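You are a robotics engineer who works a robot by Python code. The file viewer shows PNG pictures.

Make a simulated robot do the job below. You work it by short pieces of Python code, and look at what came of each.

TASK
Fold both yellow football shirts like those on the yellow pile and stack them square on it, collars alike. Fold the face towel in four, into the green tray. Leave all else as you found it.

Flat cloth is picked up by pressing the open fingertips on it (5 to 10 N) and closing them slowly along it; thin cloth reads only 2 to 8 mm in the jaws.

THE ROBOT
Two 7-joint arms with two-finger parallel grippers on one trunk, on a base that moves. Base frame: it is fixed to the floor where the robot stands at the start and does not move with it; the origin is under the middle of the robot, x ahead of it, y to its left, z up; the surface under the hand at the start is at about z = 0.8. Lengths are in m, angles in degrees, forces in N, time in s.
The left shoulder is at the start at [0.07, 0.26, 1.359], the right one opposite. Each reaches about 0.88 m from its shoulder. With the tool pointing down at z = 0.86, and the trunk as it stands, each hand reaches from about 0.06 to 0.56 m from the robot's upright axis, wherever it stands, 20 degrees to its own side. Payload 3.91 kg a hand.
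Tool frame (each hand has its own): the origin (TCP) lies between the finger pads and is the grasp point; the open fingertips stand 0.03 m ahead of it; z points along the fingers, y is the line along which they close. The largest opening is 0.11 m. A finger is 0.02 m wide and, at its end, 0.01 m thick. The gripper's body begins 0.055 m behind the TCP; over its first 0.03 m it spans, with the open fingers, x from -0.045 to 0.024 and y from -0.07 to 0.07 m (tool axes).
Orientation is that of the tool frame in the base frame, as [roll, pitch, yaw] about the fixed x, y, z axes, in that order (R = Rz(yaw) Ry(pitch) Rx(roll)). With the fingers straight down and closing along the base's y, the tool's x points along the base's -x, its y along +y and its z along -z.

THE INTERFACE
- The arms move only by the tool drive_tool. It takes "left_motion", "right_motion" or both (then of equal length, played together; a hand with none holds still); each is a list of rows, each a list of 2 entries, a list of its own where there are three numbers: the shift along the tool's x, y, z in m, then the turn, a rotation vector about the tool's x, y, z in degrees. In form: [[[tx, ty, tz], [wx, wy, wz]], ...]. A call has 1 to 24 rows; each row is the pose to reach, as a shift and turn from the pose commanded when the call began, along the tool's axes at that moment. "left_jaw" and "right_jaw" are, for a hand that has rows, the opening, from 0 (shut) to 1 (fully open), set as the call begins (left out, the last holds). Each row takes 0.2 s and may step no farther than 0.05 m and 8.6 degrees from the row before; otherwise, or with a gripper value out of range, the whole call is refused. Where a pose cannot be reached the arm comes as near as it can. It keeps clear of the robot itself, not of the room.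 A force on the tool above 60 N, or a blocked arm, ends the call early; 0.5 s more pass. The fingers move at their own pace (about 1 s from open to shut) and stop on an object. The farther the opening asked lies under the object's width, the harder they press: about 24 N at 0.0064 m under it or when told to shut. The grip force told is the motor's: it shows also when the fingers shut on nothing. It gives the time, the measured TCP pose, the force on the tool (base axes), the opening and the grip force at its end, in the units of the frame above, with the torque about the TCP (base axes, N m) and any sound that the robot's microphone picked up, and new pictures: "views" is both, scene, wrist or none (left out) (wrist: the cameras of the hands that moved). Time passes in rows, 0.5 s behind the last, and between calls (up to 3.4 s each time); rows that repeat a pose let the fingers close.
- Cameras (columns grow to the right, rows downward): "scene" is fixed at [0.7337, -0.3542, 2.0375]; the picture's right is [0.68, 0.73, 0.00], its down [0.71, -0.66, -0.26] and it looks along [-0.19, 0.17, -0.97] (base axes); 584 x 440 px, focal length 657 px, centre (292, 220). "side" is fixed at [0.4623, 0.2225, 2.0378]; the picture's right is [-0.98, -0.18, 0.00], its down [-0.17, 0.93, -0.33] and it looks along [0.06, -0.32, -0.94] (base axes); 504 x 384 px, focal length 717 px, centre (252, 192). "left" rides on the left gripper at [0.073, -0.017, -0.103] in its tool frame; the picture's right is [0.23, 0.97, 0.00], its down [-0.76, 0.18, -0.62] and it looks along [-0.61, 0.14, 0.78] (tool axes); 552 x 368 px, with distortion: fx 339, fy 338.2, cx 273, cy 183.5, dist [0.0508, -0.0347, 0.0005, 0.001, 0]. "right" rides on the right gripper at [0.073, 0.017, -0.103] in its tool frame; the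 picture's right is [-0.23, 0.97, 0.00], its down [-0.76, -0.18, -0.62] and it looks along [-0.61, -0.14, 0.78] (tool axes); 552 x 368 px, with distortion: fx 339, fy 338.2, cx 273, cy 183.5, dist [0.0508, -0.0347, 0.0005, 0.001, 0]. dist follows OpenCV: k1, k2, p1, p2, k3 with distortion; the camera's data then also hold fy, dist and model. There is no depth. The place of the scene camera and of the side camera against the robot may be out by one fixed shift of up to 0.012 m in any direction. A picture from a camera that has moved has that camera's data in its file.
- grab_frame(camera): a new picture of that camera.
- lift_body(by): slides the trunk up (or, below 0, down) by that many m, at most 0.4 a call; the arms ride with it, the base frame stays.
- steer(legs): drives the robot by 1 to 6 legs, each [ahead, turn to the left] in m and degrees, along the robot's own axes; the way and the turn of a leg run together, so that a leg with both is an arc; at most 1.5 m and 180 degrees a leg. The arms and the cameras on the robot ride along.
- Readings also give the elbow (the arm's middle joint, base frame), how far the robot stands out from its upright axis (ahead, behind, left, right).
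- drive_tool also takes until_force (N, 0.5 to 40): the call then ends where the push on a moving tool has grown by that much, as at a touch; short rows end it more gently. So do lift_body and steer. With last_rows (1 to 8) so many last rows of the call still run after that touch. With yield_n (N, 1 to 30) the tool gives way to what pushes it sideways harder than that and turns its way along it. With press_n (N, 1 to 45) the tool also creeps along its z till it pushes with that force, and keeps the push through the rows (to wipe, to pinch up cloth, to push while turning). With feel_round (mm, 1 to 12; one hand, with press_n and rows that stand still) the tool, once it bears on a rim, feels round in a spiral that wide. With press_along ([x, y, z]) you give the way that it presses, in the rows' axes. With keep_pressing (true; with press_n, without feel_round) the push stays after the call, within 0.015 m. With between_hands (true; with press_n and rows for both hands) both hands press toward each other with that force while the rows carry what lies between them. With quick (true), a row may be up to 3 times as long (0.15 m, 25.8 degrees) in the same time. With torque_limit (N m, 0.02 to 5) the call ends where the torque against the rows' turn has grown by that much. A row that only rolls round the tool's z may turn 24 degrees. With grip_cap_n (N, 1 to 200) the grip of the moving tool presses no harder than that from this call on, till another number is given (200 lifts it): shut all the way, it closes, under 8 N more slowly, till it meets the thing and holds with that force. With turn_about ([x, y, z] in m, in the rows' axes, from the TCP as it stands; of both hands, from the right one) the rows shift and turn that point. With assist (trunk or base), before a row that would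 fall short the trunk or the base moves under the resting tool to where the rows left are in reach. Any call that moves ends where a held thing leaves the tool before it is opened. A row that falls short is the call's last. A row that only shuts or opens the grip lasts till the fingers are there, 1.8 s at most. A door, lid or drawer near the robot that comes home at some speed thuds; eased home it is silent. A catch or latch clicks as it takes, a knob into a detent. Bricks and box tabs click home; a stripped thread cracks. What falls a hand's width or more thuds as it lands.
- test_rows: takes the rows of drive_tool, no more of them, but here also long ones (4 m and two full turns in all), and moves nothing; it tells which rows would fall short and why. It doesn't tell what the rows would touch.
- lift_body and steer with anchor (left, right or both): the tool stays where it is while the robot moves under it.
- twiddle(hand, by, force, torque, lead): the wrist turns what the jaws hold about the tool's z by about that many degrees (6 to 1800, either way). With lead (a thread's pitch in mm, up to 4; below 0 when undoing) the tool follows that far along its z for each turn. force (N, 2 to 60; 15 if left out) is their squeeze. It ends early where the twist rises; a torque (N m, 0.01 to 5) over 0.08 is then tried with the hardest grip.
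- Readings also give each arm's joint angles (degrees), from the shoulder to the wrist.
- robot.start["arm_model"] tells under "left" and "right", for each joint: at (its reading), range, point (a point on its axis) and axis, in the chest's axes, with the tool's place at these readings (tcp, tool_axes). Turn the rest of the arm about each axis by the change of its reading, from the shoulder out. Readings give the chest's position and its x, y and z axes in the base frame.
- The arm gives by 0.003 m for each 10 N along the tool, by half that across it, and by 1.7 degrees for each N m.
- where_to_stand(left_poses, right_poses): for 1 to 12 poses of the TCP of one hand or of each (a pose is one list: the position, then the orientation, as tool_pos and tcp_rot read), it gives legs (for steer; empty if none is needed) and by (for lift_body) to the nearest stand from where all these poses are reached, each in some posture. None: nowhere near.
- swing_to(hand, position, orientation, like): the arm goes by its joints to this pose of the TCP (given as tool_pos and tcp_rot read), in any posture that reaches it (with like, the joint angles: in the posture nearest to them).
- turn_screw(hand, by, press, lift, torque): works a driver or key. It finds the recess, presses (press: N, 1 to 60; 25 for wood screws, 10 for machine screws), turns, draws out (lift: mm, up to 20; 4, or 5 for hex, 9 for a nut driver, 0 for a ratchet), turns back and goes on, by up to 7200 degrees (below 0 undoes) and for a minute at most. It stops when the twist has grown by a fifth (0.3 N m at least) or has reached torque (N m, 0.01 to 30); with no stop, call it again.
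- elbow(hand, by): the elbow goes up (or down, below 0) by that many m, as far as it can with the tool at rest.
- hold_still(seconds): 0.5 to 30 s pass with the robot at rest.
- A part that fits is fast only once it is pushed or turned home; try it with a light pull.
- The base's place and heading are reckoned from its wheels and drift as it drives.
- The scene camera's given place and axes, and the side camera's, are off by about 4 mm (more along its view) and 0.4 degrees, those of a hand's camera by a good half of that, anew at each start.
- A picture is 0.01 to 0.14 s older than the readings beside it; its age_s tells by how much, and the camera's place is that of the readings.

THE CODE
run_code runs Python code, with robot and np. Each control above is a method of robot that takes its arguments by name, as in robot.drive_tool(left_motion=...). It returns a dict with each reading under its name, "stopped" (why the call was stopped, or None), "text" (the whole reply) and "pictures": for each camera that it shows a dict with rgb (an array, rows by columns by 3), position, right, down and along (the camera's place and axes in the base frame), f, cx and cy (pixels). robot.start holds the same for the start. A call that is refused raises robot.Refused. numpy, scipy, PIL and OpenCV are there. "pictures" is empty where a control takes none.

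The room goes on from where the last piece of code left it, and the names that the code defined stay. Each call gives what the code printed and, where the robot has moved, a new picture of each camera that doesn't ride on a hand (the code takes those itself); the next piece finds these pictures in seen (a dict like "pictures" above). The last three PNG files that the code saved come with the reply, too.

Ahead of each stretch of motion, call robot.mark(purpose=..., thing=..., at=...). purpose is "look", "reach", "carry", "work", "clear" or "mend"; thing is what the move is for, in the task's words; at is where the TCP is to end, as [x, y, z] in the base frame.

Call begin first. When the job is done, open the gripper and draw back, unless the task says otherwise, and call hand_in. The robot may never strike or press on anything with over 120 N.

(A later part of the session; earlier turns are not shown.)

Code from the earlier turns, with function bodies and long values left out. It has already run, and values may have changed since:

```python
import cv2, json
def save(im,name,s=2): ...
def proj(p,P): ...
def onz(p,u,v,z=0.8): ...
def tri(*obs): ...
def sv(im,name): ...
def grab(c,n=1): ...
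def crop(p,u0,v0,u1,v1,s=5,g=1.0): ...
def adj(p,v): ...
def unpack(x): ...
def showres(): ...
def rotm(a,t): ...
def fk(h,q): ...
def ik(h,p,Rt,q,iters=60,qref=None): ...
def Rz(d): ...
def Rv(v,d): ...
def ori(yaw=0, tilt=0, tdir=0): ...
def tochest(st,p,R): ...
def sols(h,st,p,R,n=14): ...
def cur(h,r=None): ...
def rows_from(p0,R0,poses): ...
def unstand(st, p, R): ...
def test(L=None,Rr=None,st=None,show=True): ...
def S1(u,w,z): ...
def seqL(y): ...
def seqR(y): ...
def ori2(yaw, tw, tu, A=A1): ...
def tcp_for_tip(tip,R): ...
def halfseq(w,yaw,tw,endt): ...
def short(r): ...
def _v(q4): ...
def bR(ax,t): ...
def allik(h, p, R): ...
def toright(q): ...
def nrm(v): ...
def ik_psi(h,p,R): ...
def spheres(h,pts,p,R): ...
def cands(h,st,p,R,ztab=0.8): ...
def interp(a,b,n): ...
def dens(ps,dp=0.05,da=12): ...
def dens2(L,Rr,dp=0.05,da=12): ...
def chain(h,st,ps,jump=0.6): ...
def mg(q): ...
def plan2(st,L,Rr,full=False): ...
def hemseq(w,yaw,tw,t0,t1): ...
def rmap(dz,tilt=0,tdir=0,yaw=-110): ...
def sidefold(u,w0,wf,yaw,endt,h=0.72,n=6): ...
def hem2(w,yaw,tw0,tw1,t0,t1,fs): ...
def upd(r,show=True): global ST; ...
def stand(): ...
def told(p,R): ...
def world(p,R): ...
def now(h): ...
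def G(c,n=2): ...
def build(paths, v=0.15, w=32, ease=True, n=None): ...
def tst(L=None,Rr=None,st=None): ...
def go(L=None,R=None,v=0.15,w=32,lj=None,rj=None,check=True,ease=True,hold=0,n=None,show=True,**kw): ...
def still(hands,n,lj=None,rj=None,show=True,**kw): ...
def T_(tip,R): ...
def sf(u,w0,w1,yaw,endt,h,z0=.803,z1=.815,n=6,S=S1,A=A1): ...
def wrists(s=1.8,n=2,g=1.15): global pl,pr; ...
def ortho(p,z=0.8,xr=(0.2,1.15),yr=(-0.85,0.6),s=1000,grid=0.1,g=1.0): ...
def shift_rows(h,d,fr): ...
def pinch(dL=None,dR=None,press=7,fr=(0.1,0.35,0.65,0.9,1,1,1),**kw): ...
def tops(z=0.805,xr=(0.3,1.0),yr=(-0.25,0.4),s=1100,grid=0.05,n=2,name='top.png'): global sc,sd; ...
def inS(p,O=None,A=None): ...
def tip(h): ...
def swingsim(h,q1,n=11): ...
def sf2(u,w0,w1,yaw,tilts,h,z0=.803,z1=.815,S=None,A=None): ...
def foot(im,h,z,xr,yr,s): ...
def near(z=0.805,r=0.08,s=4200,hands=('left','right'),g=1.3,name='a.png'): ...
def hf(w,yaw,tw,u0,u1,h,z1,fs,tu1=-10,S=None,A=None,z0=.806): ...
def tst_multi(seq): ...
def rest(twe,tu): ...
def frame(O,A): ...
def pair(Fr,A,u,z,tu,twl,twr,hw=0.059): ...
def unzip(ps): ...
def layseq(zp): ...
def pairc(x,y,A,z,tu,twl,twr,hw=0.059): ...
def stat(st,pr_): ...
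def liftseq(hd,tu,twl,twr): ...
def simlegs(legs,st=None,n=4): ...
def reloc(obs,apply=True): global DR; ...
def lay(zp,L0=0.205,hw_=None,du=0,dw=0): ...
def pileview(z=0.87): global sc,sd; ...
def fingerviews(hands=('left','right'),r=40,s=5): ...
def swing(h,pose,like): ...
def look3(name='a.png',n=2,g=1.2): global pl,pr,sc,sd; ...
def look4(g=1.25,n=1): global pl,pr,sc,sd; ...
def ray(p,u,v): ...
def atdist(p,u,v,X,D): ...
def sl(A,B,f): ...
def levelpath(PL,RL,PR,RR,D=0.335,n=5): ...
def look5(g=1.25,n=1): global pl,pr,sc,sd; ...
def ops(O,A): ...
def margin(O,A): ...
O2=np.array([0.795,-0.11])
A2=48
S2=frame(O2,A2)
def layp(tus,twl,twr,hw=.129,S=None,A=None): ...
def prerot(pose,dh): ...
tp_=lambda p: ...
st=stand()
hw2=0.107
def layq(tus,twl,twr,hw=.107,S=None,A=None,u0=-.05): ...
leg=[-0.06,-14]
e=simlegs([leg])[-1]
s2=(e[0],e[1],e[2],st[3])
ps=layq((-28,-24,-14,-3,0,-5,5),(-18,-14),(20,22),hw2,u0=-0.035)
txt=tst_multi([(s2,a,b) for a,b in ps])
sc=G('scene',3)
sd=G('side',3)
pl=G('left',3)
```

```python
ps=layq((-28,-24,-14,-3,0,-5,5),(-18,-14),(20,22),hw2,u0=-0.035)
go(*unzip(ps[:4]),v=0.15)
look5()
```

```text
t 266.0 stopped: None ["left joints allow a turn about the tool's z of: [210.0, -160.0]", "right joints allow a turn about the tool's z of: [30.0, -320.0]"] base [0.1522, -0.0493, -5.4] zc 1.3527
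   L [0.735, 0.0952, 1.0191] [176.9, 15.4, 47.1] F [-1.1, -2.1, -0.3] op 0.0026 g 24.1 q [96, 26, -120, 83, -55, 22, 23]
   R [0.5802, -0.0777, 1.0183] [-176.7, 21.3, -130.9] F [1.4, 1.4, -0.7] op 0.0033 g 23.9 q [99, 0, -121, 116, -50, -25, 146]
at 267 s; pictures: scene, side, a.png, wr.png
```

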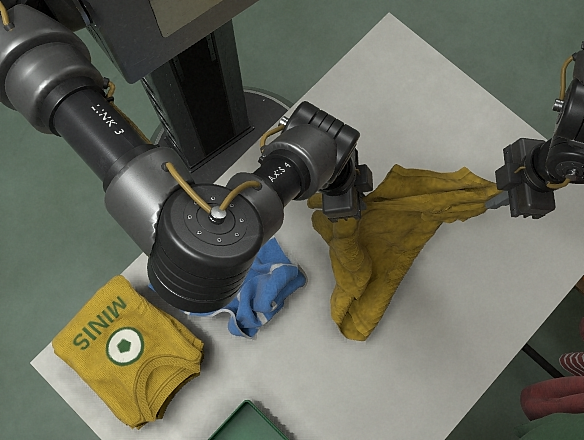

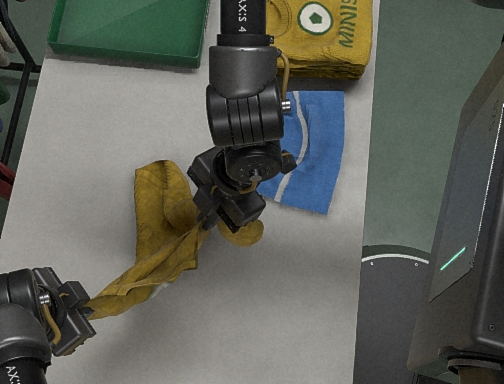

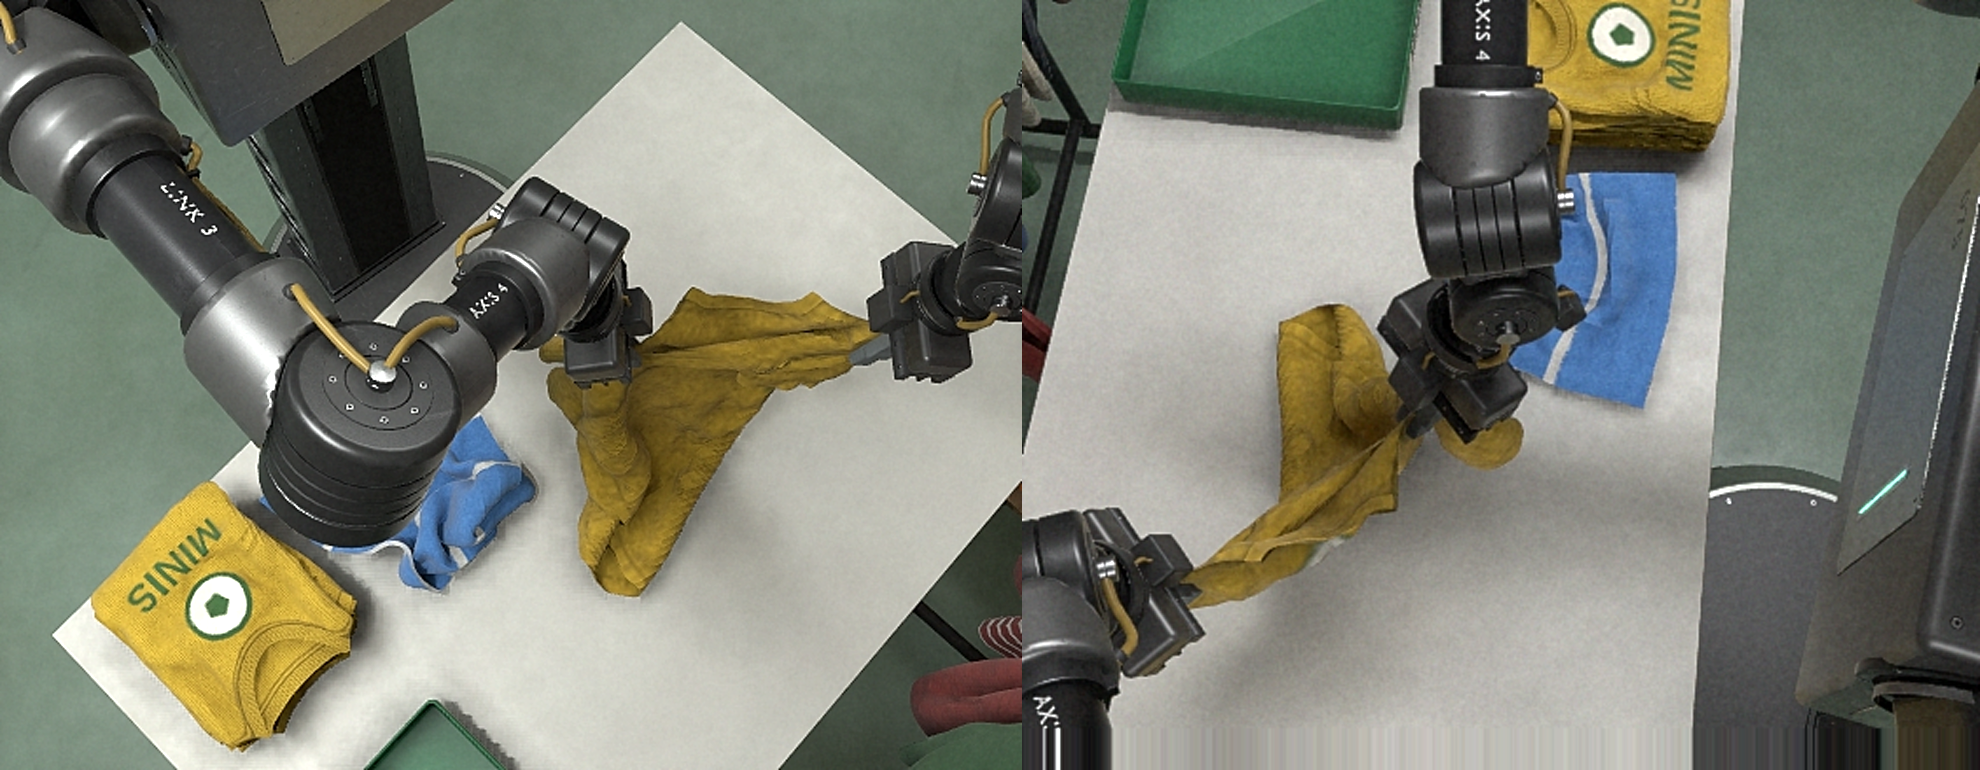

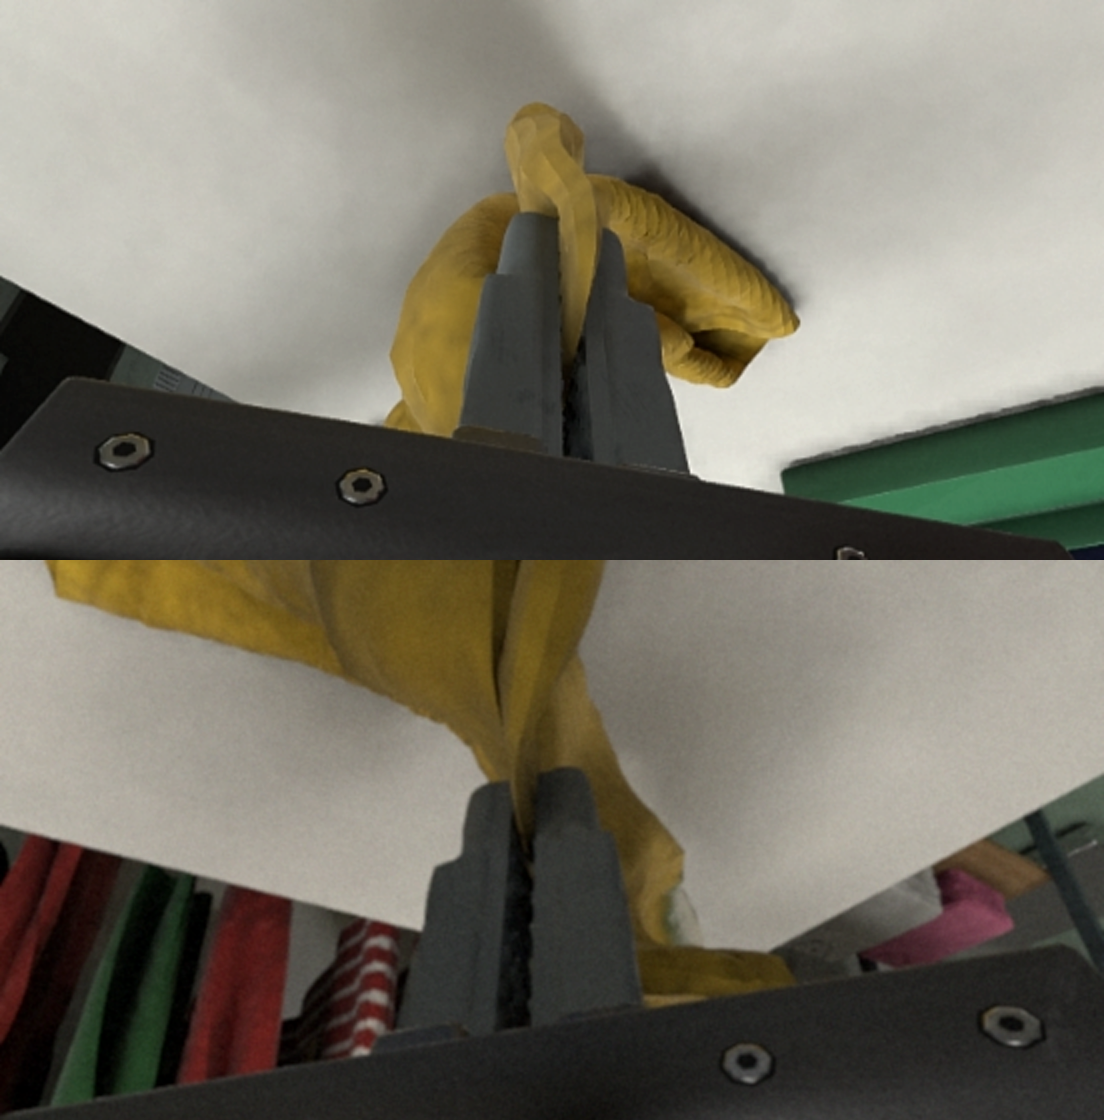

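```python
d=tip('left')-tip('right'); print(np.linalg.norm(d)); d/=np.linalg.norm(d)
pR,RR=now('right')
robot.mark(purpose='mend',thing='second yellow football shirt: let the wrongly caught side edge slip out',at=[float(a) for a in pR-0.03*d])
print(tst(None,[(pR-0.035*d,RR)]))
r=upd(robot.drive_tool(right_motion=shift_rows('right',-0.028*d,(0,0.15,0.3,0.45,0.6,0.75,0.9,1)),grip_cap_n=3,right_jaw=0))
print(np.linalg.norm(tip('left')-tip('right')))
look5()
```

```text
0.21318215613262426
every row is in reach
t 268.8 stopped: None ["right joints allow a turn about the tool's z of: [20.0, -320.0]"] base [0.1522, -0.0493, -5.4] zc 1.3528
   L [0.7356, 0.0957, 1.0194] [176.9, 15.3, 47.1] F [0.1, -0.2, -0.3] op 0.0026 g 23.9 q [96, 26, -120, 83, -55, 22, 23]
   R [0.5606, -0.0984, 1.0185] [-176.6, 21.3, -130.8] F [-0.2, 0.1, -0.4] op 0.0033 g 1.8 q [99, 2, -122, 122, -50, -28, 148]
0.24249996830273382
at 271 s; pictures: scene, side, a.png, wr.png
```

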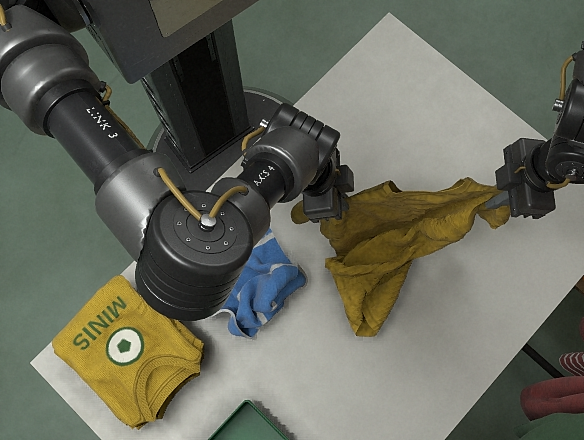

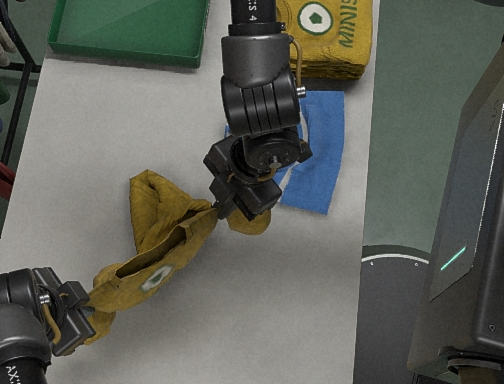

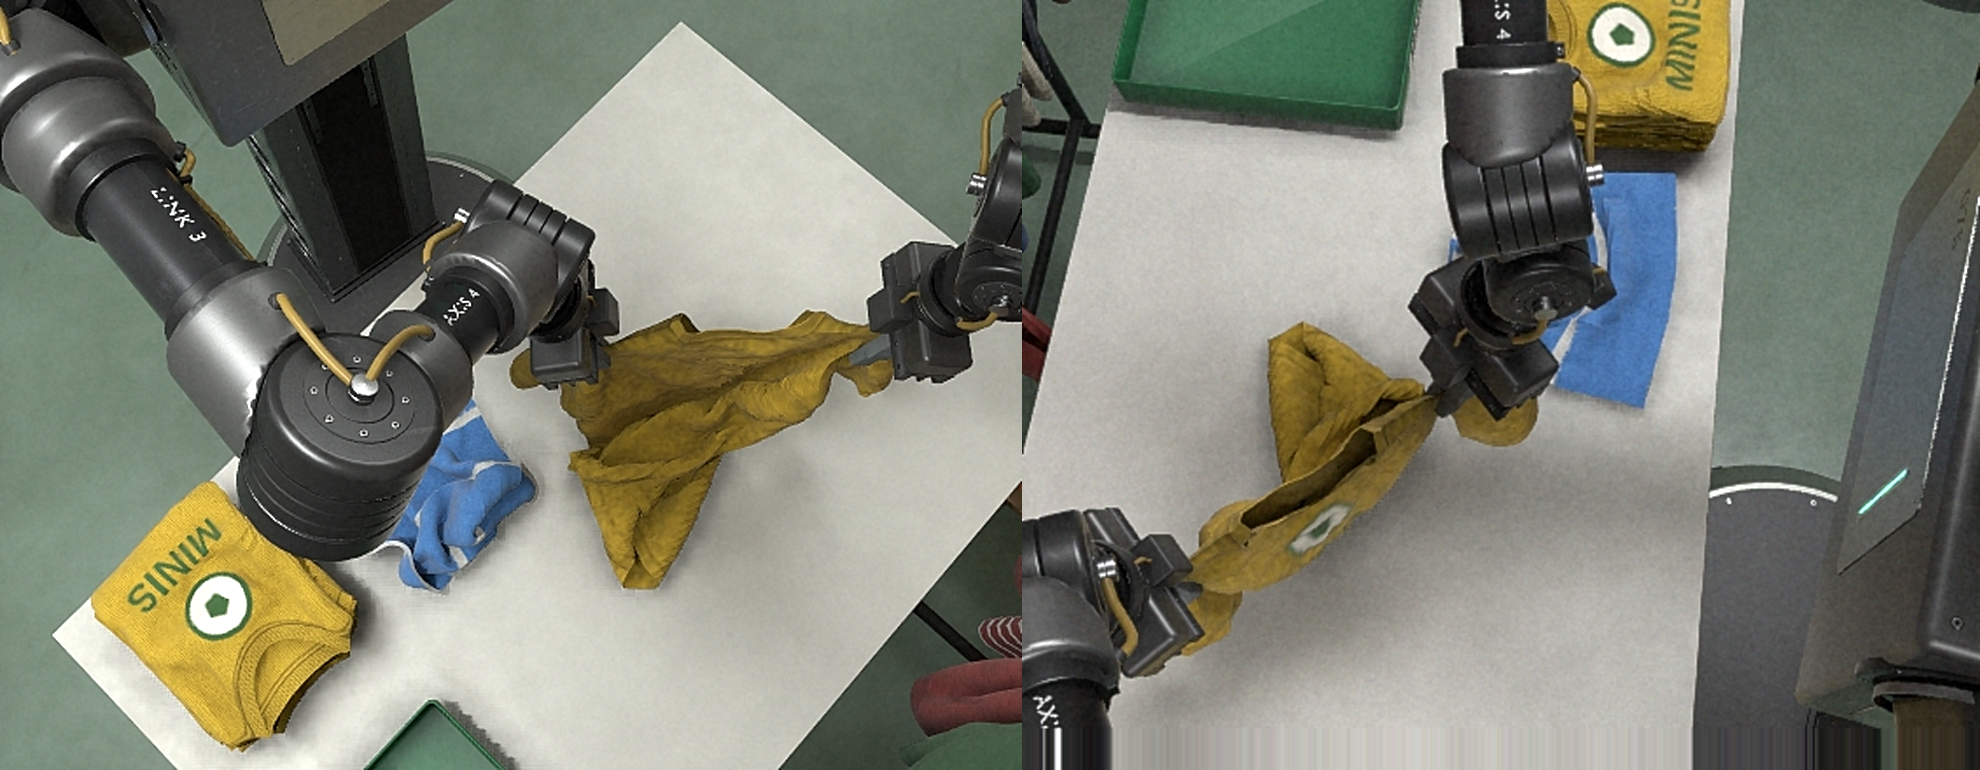

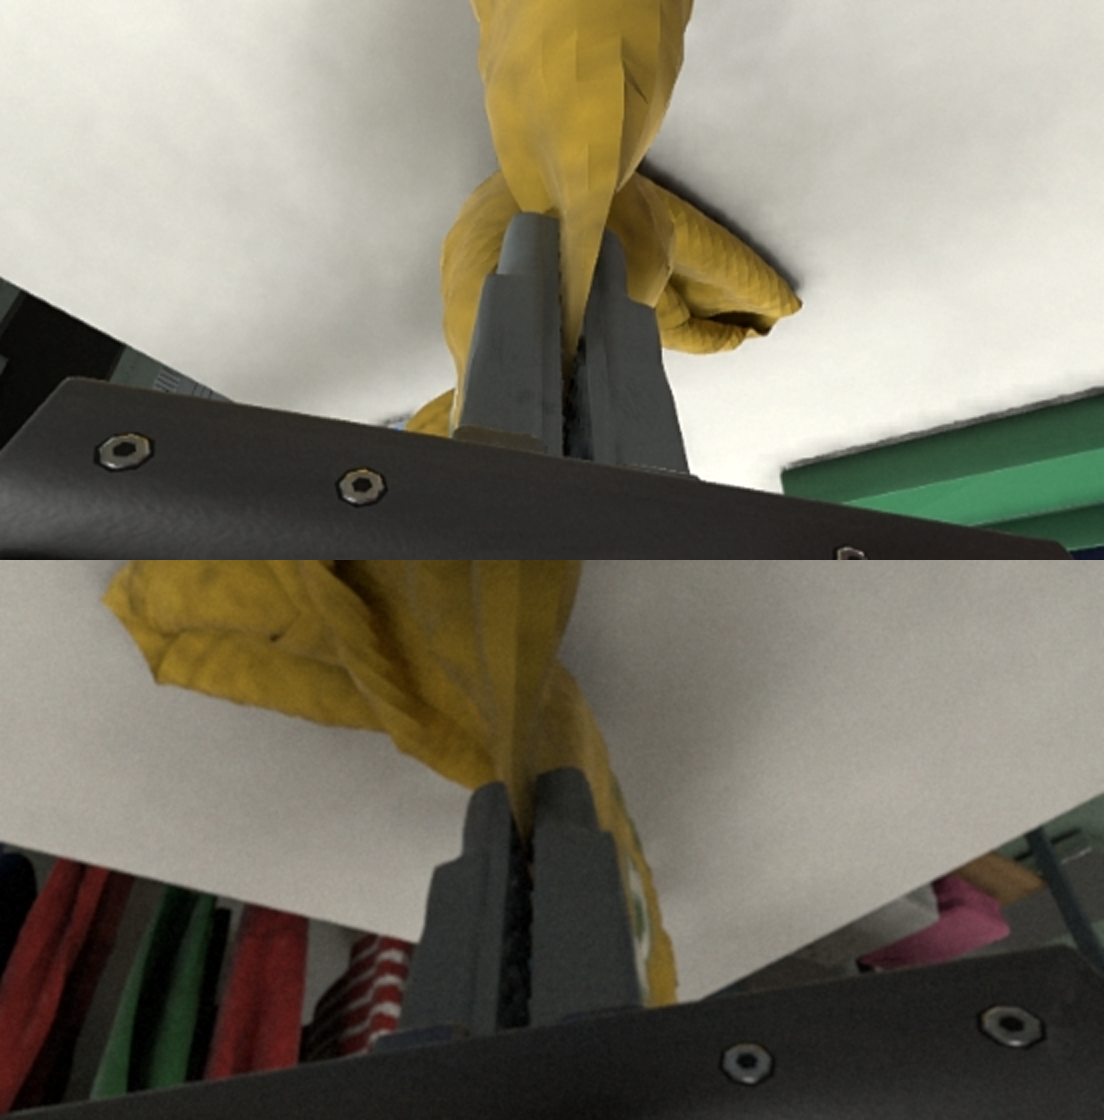

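```python
hw2=0.124
ps=layq((-28,-24,-14,-3,0,-5,5),(-16,-14),(18,20),hw2,u0=-0.02)
up=[pair(S2,A2,.11,1.10,-12,-15,19,hw2),pair(S2,A2,.03,1.20,-22,-16,18,hw2),pair(S2,A2,-.01,1.27,-26,-16,18,hw2)]
print(tst(*unzip(up)))
robot.mark(purpose='mend',thing='second yellow football shirt: lift it again to hang open',at=[float(a) for a in up[-1][0][0]])
r=upd(robot.drive_tool(right_motion=[[[0,0,0],[0,0,0]]],grip_cap_n=200,right_jaw=0))
go(*unzip(up),v=0.16)
```

```text
every row is in reach
t 271.1 stopped: None ["right joints allow a turn about the tool's z of: [20.0, -320.0]"] base [0.1522, -0.0493, -5.4] zc 1.3528
   L [0.7356, 0.0955, 1.0193] [176.9, 15.3, 47.1] F [0.3, -0.3, -0.2] op 0.0026 g 24.1 q [96, 26, -120, 83, -55, 22, 23]
   R [0.5616, -0.0981, 1.0178] [-176.6, 21.3, -130.9] F [-0.2, 0.1, -0.6] op 0.0026 g 23.8 q [99, 2, -122, 122, -49, -28, 148]
t 274.4 stopped: None ["left joints allow a turn about the tool's z of: [220.0, -190.0]", "right joints allow a turn about the tool's z of: [40.0, -300.0]"] base [0.1522, -0.0493, -5.4] zc 1.3542
   L [0.8816, -0.0094, 1.2958] [153.0, 14.6, 40.8] F [-0.4, -0.2, -0.5] op 0.0026 g 24.4 q [114, 10, -116, 46, -57, 46, 13]
   R [0.7041, -0.2083, 1.2955] [-153.0, 15.9, -123.8] F [0.7, 0.8, -0.6] op 0.0026 g 23.7 q [133, 12, -117, 110, -63, 3, 127]
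at 275 s; pictures: scene, side
```

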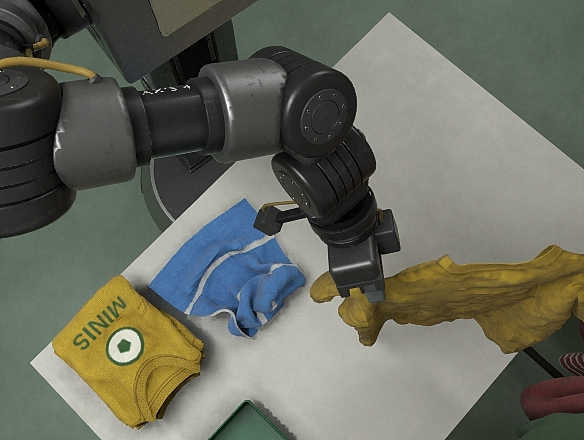

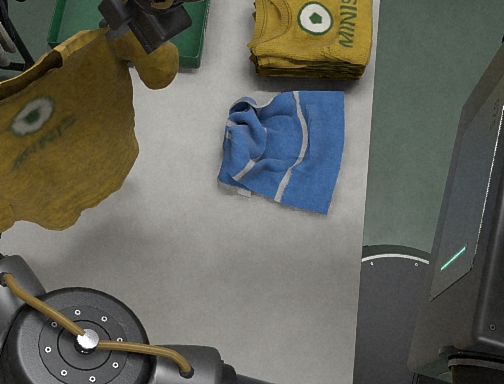

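```python
look5(); print(np.linalg.norm(tip('left')-tip('right')))
```

```text
0.24900162379500532
at 277 s; pictures: a.png, wr.png
```

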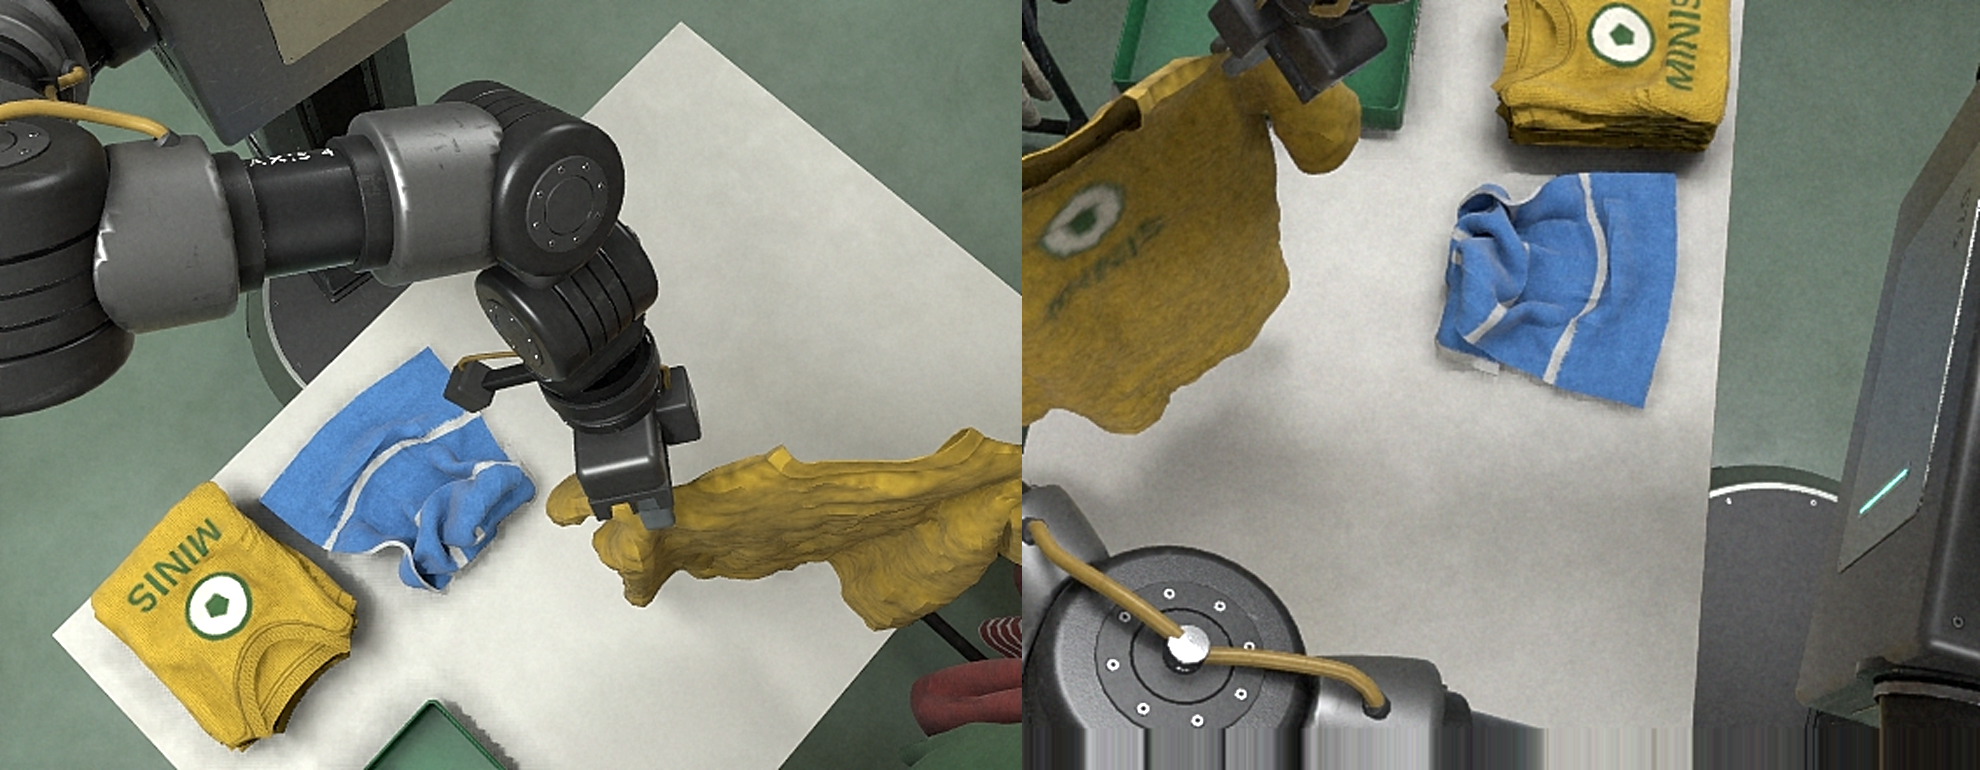

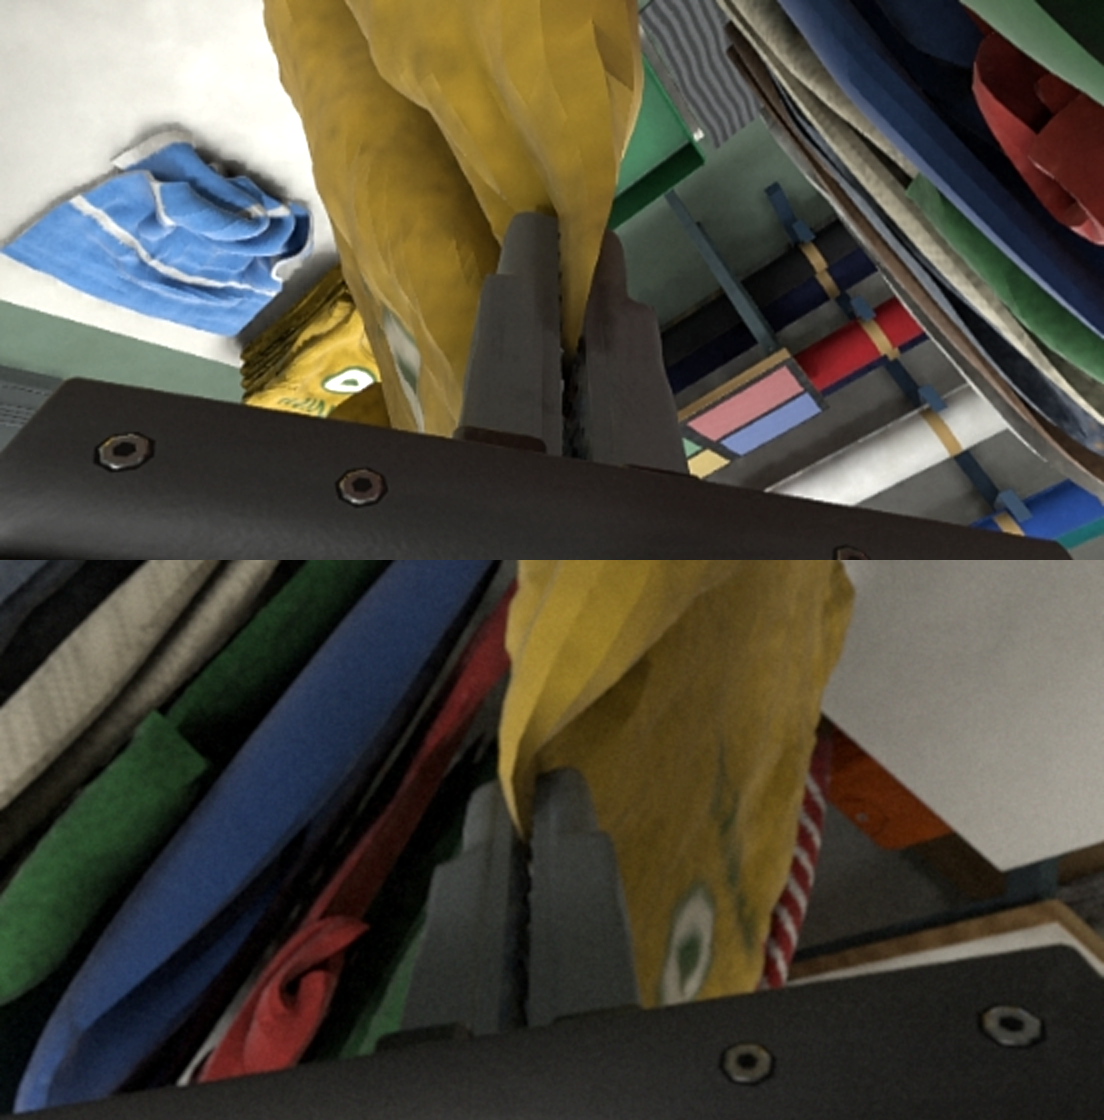

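```python
def lay2(uzt,twl,twr,hw): return [pair(S2,A2,u,z,tu,a,b,hw) for (u,z,tu),a,b in zip(uzt,twl,twr)]
uzt=[(.005,1.19,-22),(.09,1.09,-14),(.19,.99,-3),(.295,.89,0),(.385,.82,-5),(.44,.815,5)]
ps=lay2(uzt,[-16,-15,-14,-14,-14,-14],[18,19,20,22,22,22],hw2)
txt=tst(*unzip(ps)); print(txt)
if not txt.startswith('every'):
    for tu5,tu6,twr in [(0,8,22),(5,10,22),(0,10,15),(0,10,30),(8,15,25)]:
        uzt=[(.005,1.19,-22),(.09,1.09,-14),(.19,.99,-3),(.295,.89,max(0,tu5)),(.385,.82,tu5),(.44,.815,tu6)]
        print(tu5,tu6,twr,tst(*unzip(lay2(uzt,[-16,-15,-14,-14,-14,-14],[18,19,20,twr,twr,twr],hw2))))
else:
    robot.mark(purpose='carry',thing='second yellow football shirt: lay it out back up',at=[float(a) for a in ps[4][0][0]])
    go(*unzip(ps[:5]),v=0.15)
    look5()
```

```text
every row is in reach
t 281.9 stopped: None ["left joints allow a turn about the tool's z of: [180.0, -170.0]", "right joints allow a turn about the tool's z of: [200.0, -20.0]"] base [0.1522, -0.0493, -5.4] zc 1.3543
   L [0.5934, 0.246, 0.8494] [175.0, 13.9, 46.7] F [-0.1, -0.5, -0.3] op 0.0026 g 24.3 q [76, 50, -124, 98, -39, -2, 7]
   R [0.4155, 0.0492, 0.8482] [-174.7, 22.1, -129.9] F [-0.1, 0.1, -0.4] op 0.0026 g 23.8 q [53, -17, -115, 95, -71, -58, 145]
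at 282 s; pictures: scene, side, a.png, wr.png
```

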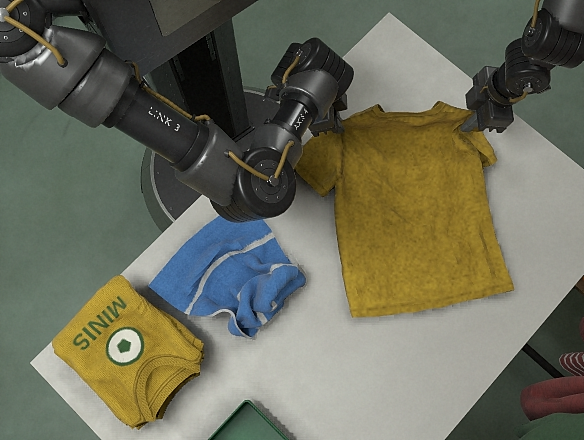

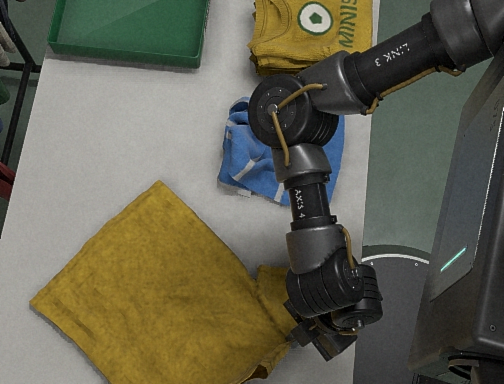

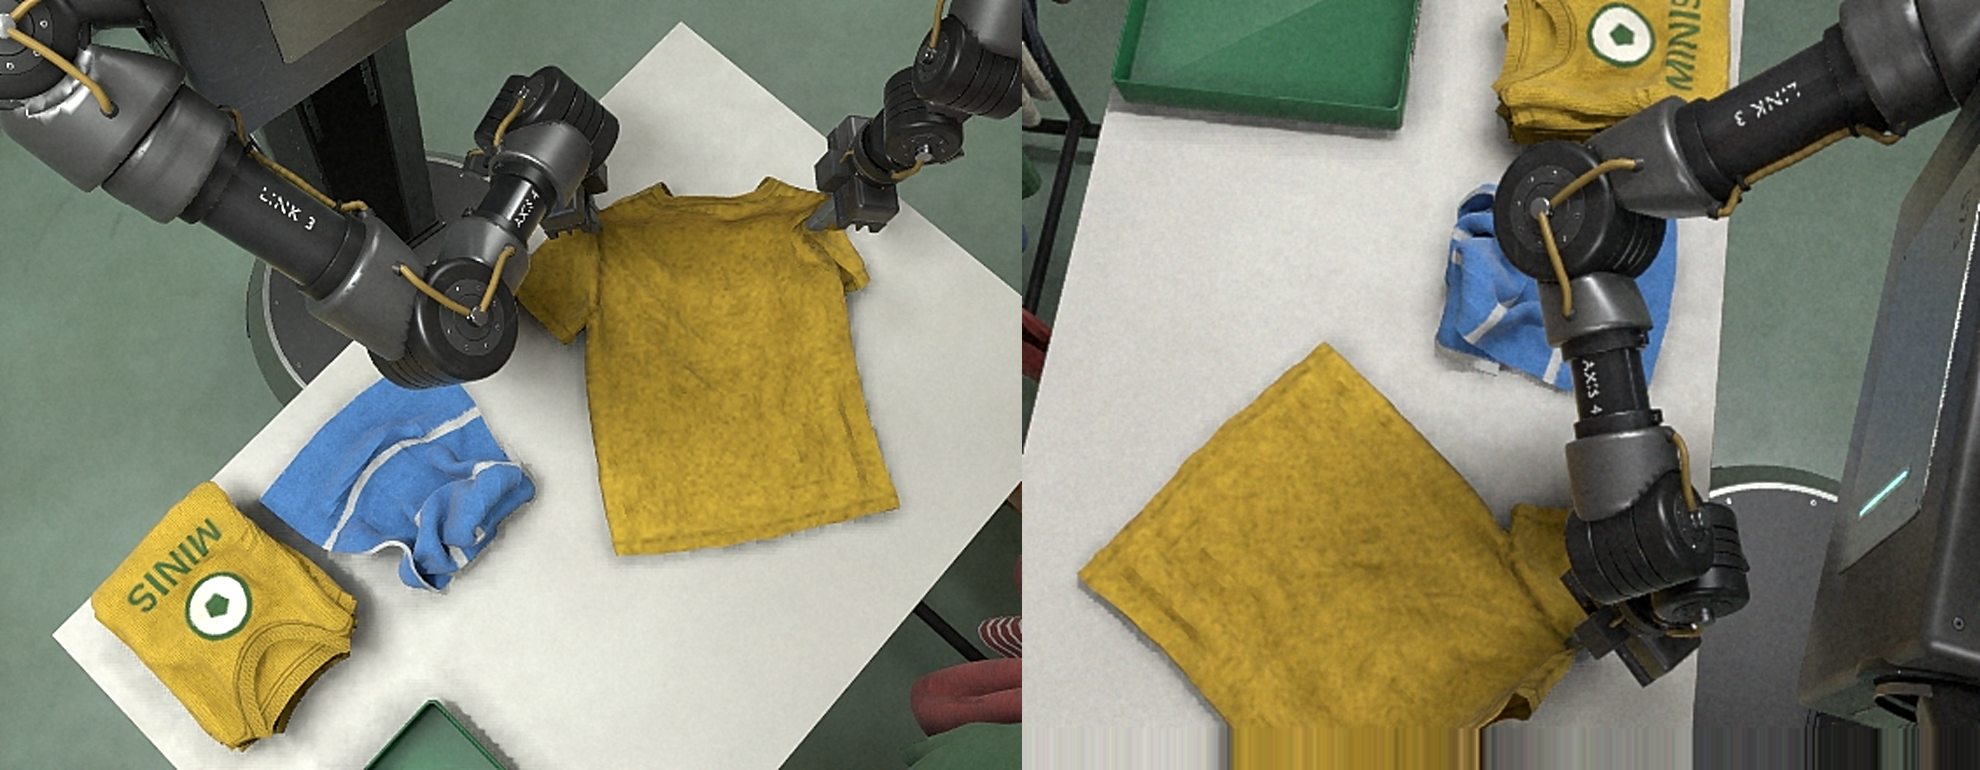

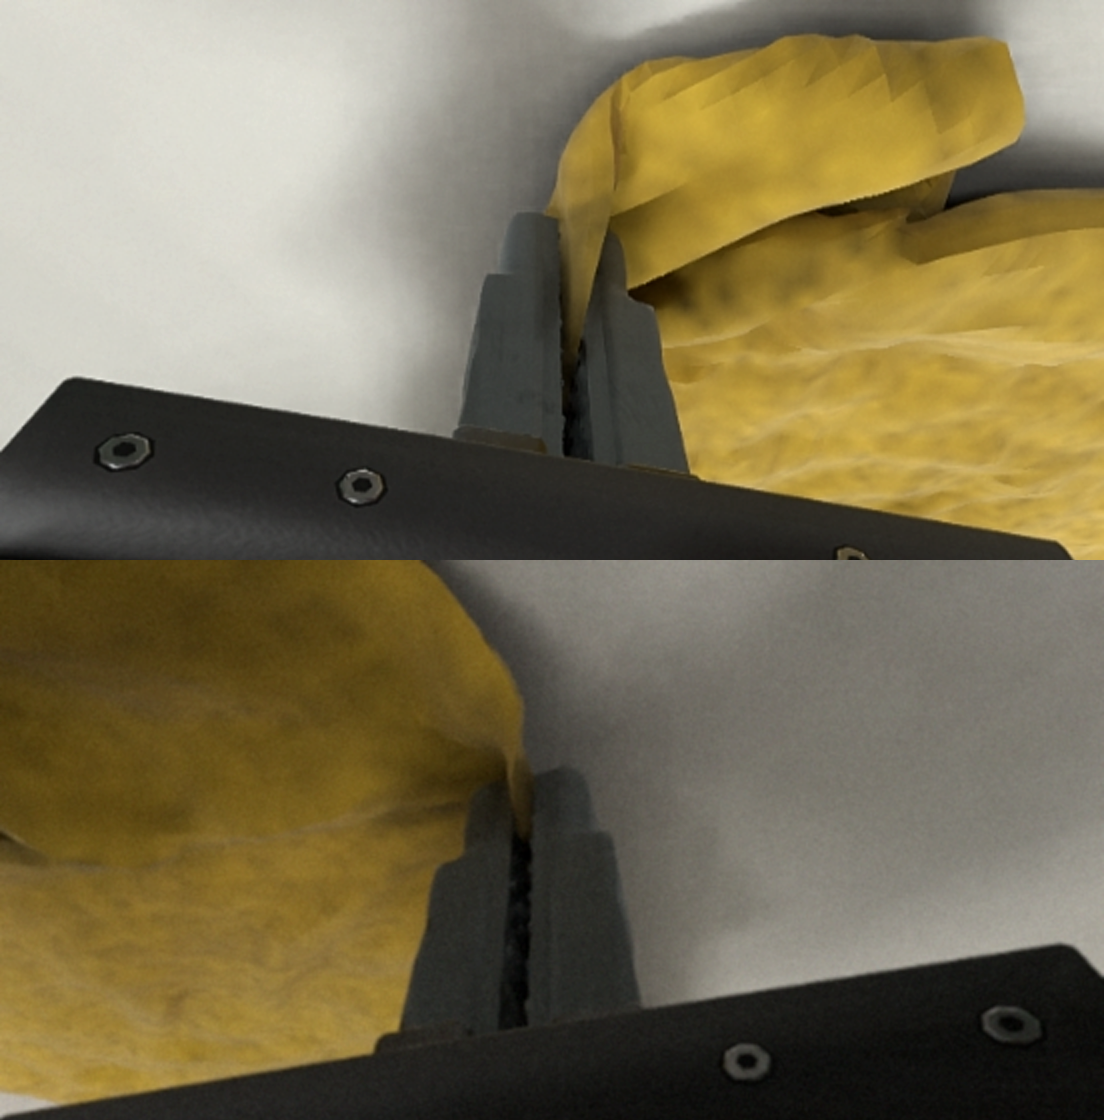

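```python
sc=G('scene',3); sd=G('side',3)
def sview(p,O,A,ur=(-0.08,0.52),wr=(-0.32,0.32),z=0.806,s=1500,g=1.2,grid=0.05):
    # picture in the shirt's own axes: u upward, w to the right
    S=frame(O,A); U=ur[1]-np.arange(int((ur[1]-ur[0])*s))/s; W=wr[0]+np.arange(int((wr[1]-wr[0])*s))/s
    WW,UU=np.meshgrid(W,U); a=np.radians(A)
    P=np.stack([O[0]-np.sin(a)*UU+np.cos(a)*WW,O[1]+np.cos(a)*UU+np.sin(a)*WW,np.full_like(UU,z)],-1)
    uv=np.nan_to_num(proj(p,P)-0.5,nan=-10).astype(np.float32)
    im=np.clip(cv2.remap(p['rgb'],uv[...,0],uv[...,1],cv2.INTER_CUBIC).astype(float)*g,0,255).astype(np.uint8); ov=im.copy()
    for u in np.arange(np.ceil(ur[0]/grid-1e-6)*grid,ur[1],grid):
        r=int(round((ur[1]-u)*s)); cv2.line(ov,(0,r),(im.shape[1],r),(255,0,0),1)
        for i_ in (im,ov): cv2.putText(i_,'%.2f'%u,(2,r-2),0,0.5,(0,255,255),1)
    for w in np.arange(np.ceil(wr[0]/grid-1e-6)*grid,wr[1],grid):
        c=int(round((w-wr[0])*s)); cv2.line(ov,(c,0),(c,im.shape[0]),(255,0,0),1)
        for i_ in (im,ov): cv2.putText(i_,'%.2f'%w,(c+2,14),0,0.5,(0,255,255),1)
    return cv2.addWeighted(im,0.7,ov,0.3,0)
def stops(z=0.806,ur=(-0.08,0.52),wr=(-0.32,0.32),s=1500,O=None,A=None,n=2):
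    global sc,sd
    O=O2 if O is None else O; A=A2 if A is None else A
    sc=G('scene',n); sd=G('side',n)
    sv(np.hstack([sview(sc,O,A,ur,wr,z,s,1.15),sview(sd,O,A,ur,wr,z,s,1.25)]),'top.png')
stops()
print(inS(tip('left'),O2,A2),inS(tip('right'),O2,A2))
```

```text
[0.3855 0.1238] [ 0.3861 -0.1229]
at 282 s; pictures: top.png
```

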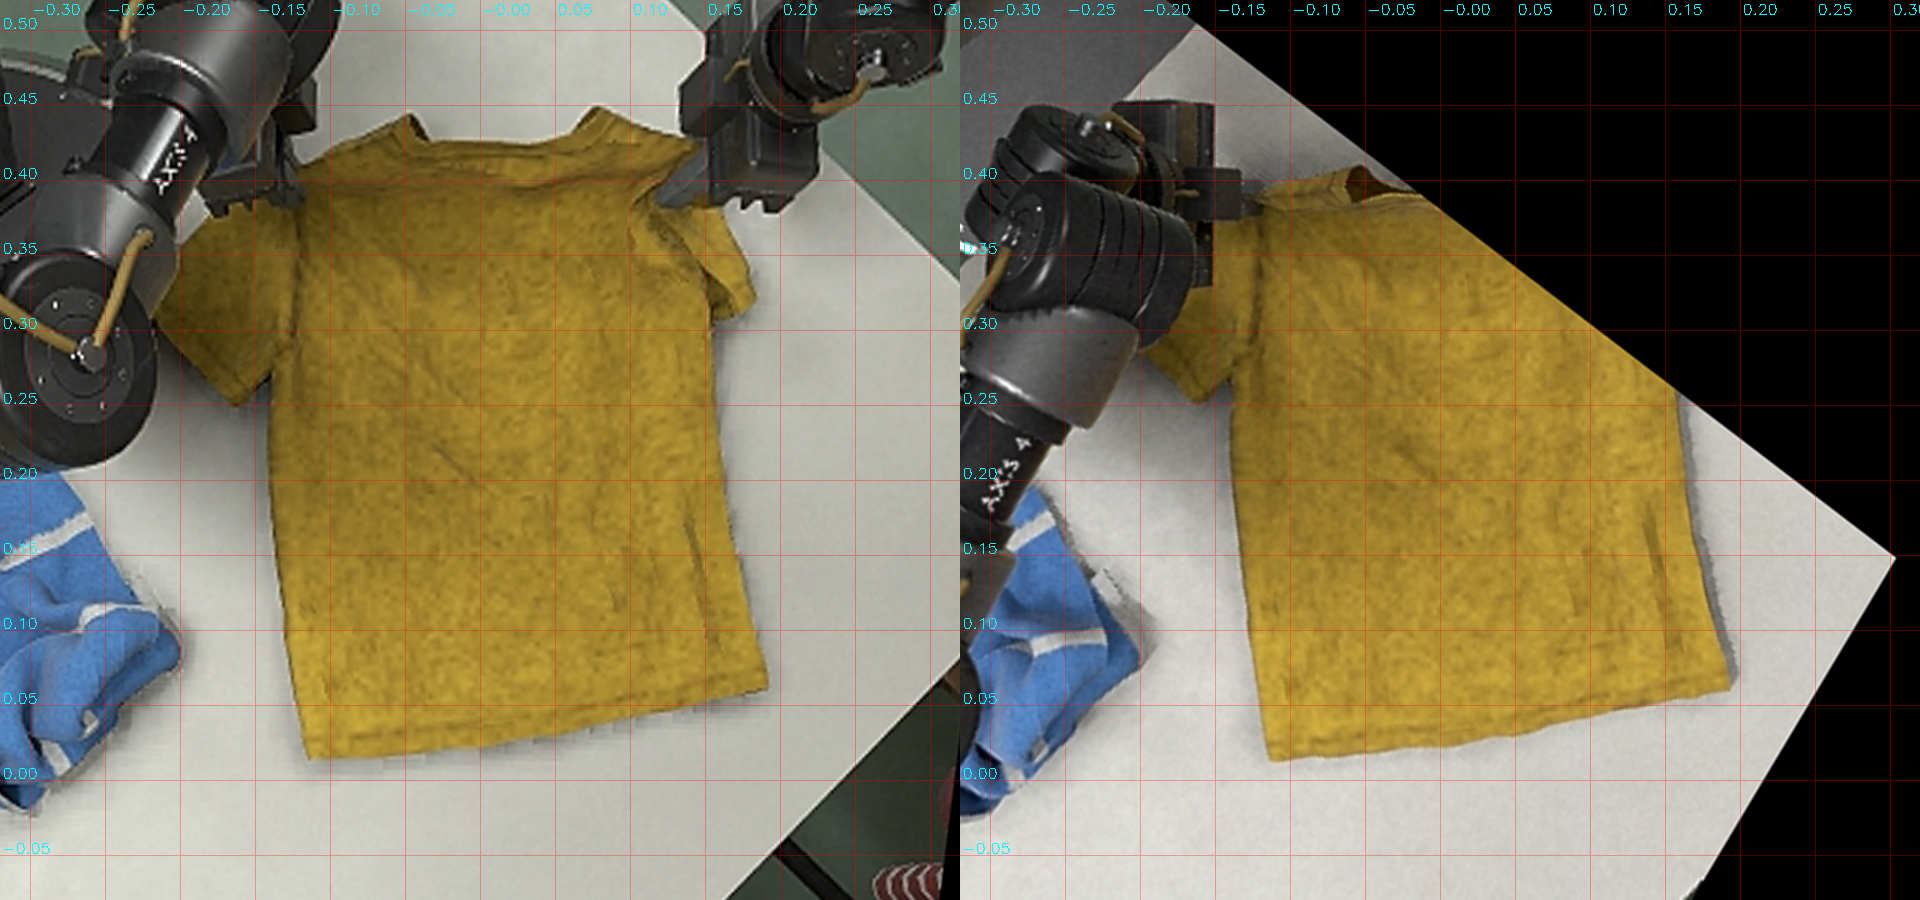

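```python
def LRp(ul,wl,zl,tul,twl,ur,wr,zr,tur,twr,S=None,A=None):
    S=S or S2; A=A2 if A is None else A
    return T_(S(ul,wl,zl),ori2(A+180,twl,tul,A)),T_(S(ur,wr,zr),ori2(A,twr,tur,A))
p1=[LRp(.399,.122,.815,-7,-14,.385,-.125,.816,-5,22)]
p2=[LRp(.401,.122,.815,-6,-14,.387,-.125,.816,-4,22),LRp(.43,.124,.814,0,-14,.412,-.126,.815,2,22),LRp(.465,.127,.814,3,-14,.44,-.127,.815,6,22),LRp(.47,.14,.86,3,-10,.435,-.135,.86,6,20)]
print(tst(*unzip(p1+p2)))
go(*unzip(p1),n=2)
robot.mark(purpose='clear',thing='second yellow football shirt: shoulders',at=[float(a) for a in p2[-1][0][0]])
go(*unzip(p2),v=0.07,lj=0.16,rj=0.16)
stops(); wrists(2)
```

```text
every row is in reach
t 282.8 stopped: None ["left joints allow a turn about the tool's z of: [180.0, -170.0]", "right joints allow a turn about the tool's z of: [200.0, -40.0]"] base [0.1522, -0.0493, -5.4] zc 1.354
   L [0.5811, 0.2547, 0.8436] [172.6, 13.9, 46.6] F [0.1, -0.9, 0.1] op 0.0026 g 24.2 q [74, 52, -124, 100, -36, -4, 5]
   R [0.4149, 0.0467, 0.8437] [-174.7, 22.1, -129.9] F [-0.1, 0.0, -0.4] op 0.0026 g 24.1 q [51, -15, -112, 95, -71, -60, 141]
t 285.5 stopped: None ["left joints allow a turn about the tool's z of: [180.0, -160.0]", "right joints allow a turn about the tool's z of: [20.0, -70.0]"] base [0.1522, -0.0493, -5.4] zc 1.354
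   L [0.5435, 0.311, 0.8904] [-177.2, 10.0, 48.4] F [0.0, -0.3, -0.3] op 0.0178 g 0.1 q [79, 59, -122, 109, -53, -7, 9]
   R [0.3762, 0.0701, 0.8873] [173.6, 19.7, -134.3] F [-0.5, -0.4, -0.6] op 0.0175 g 0.1 q [51, -16, -106, 102, -77, -53, 149]
at 286 s; pictures: scene, side, top.png, wr.png
```

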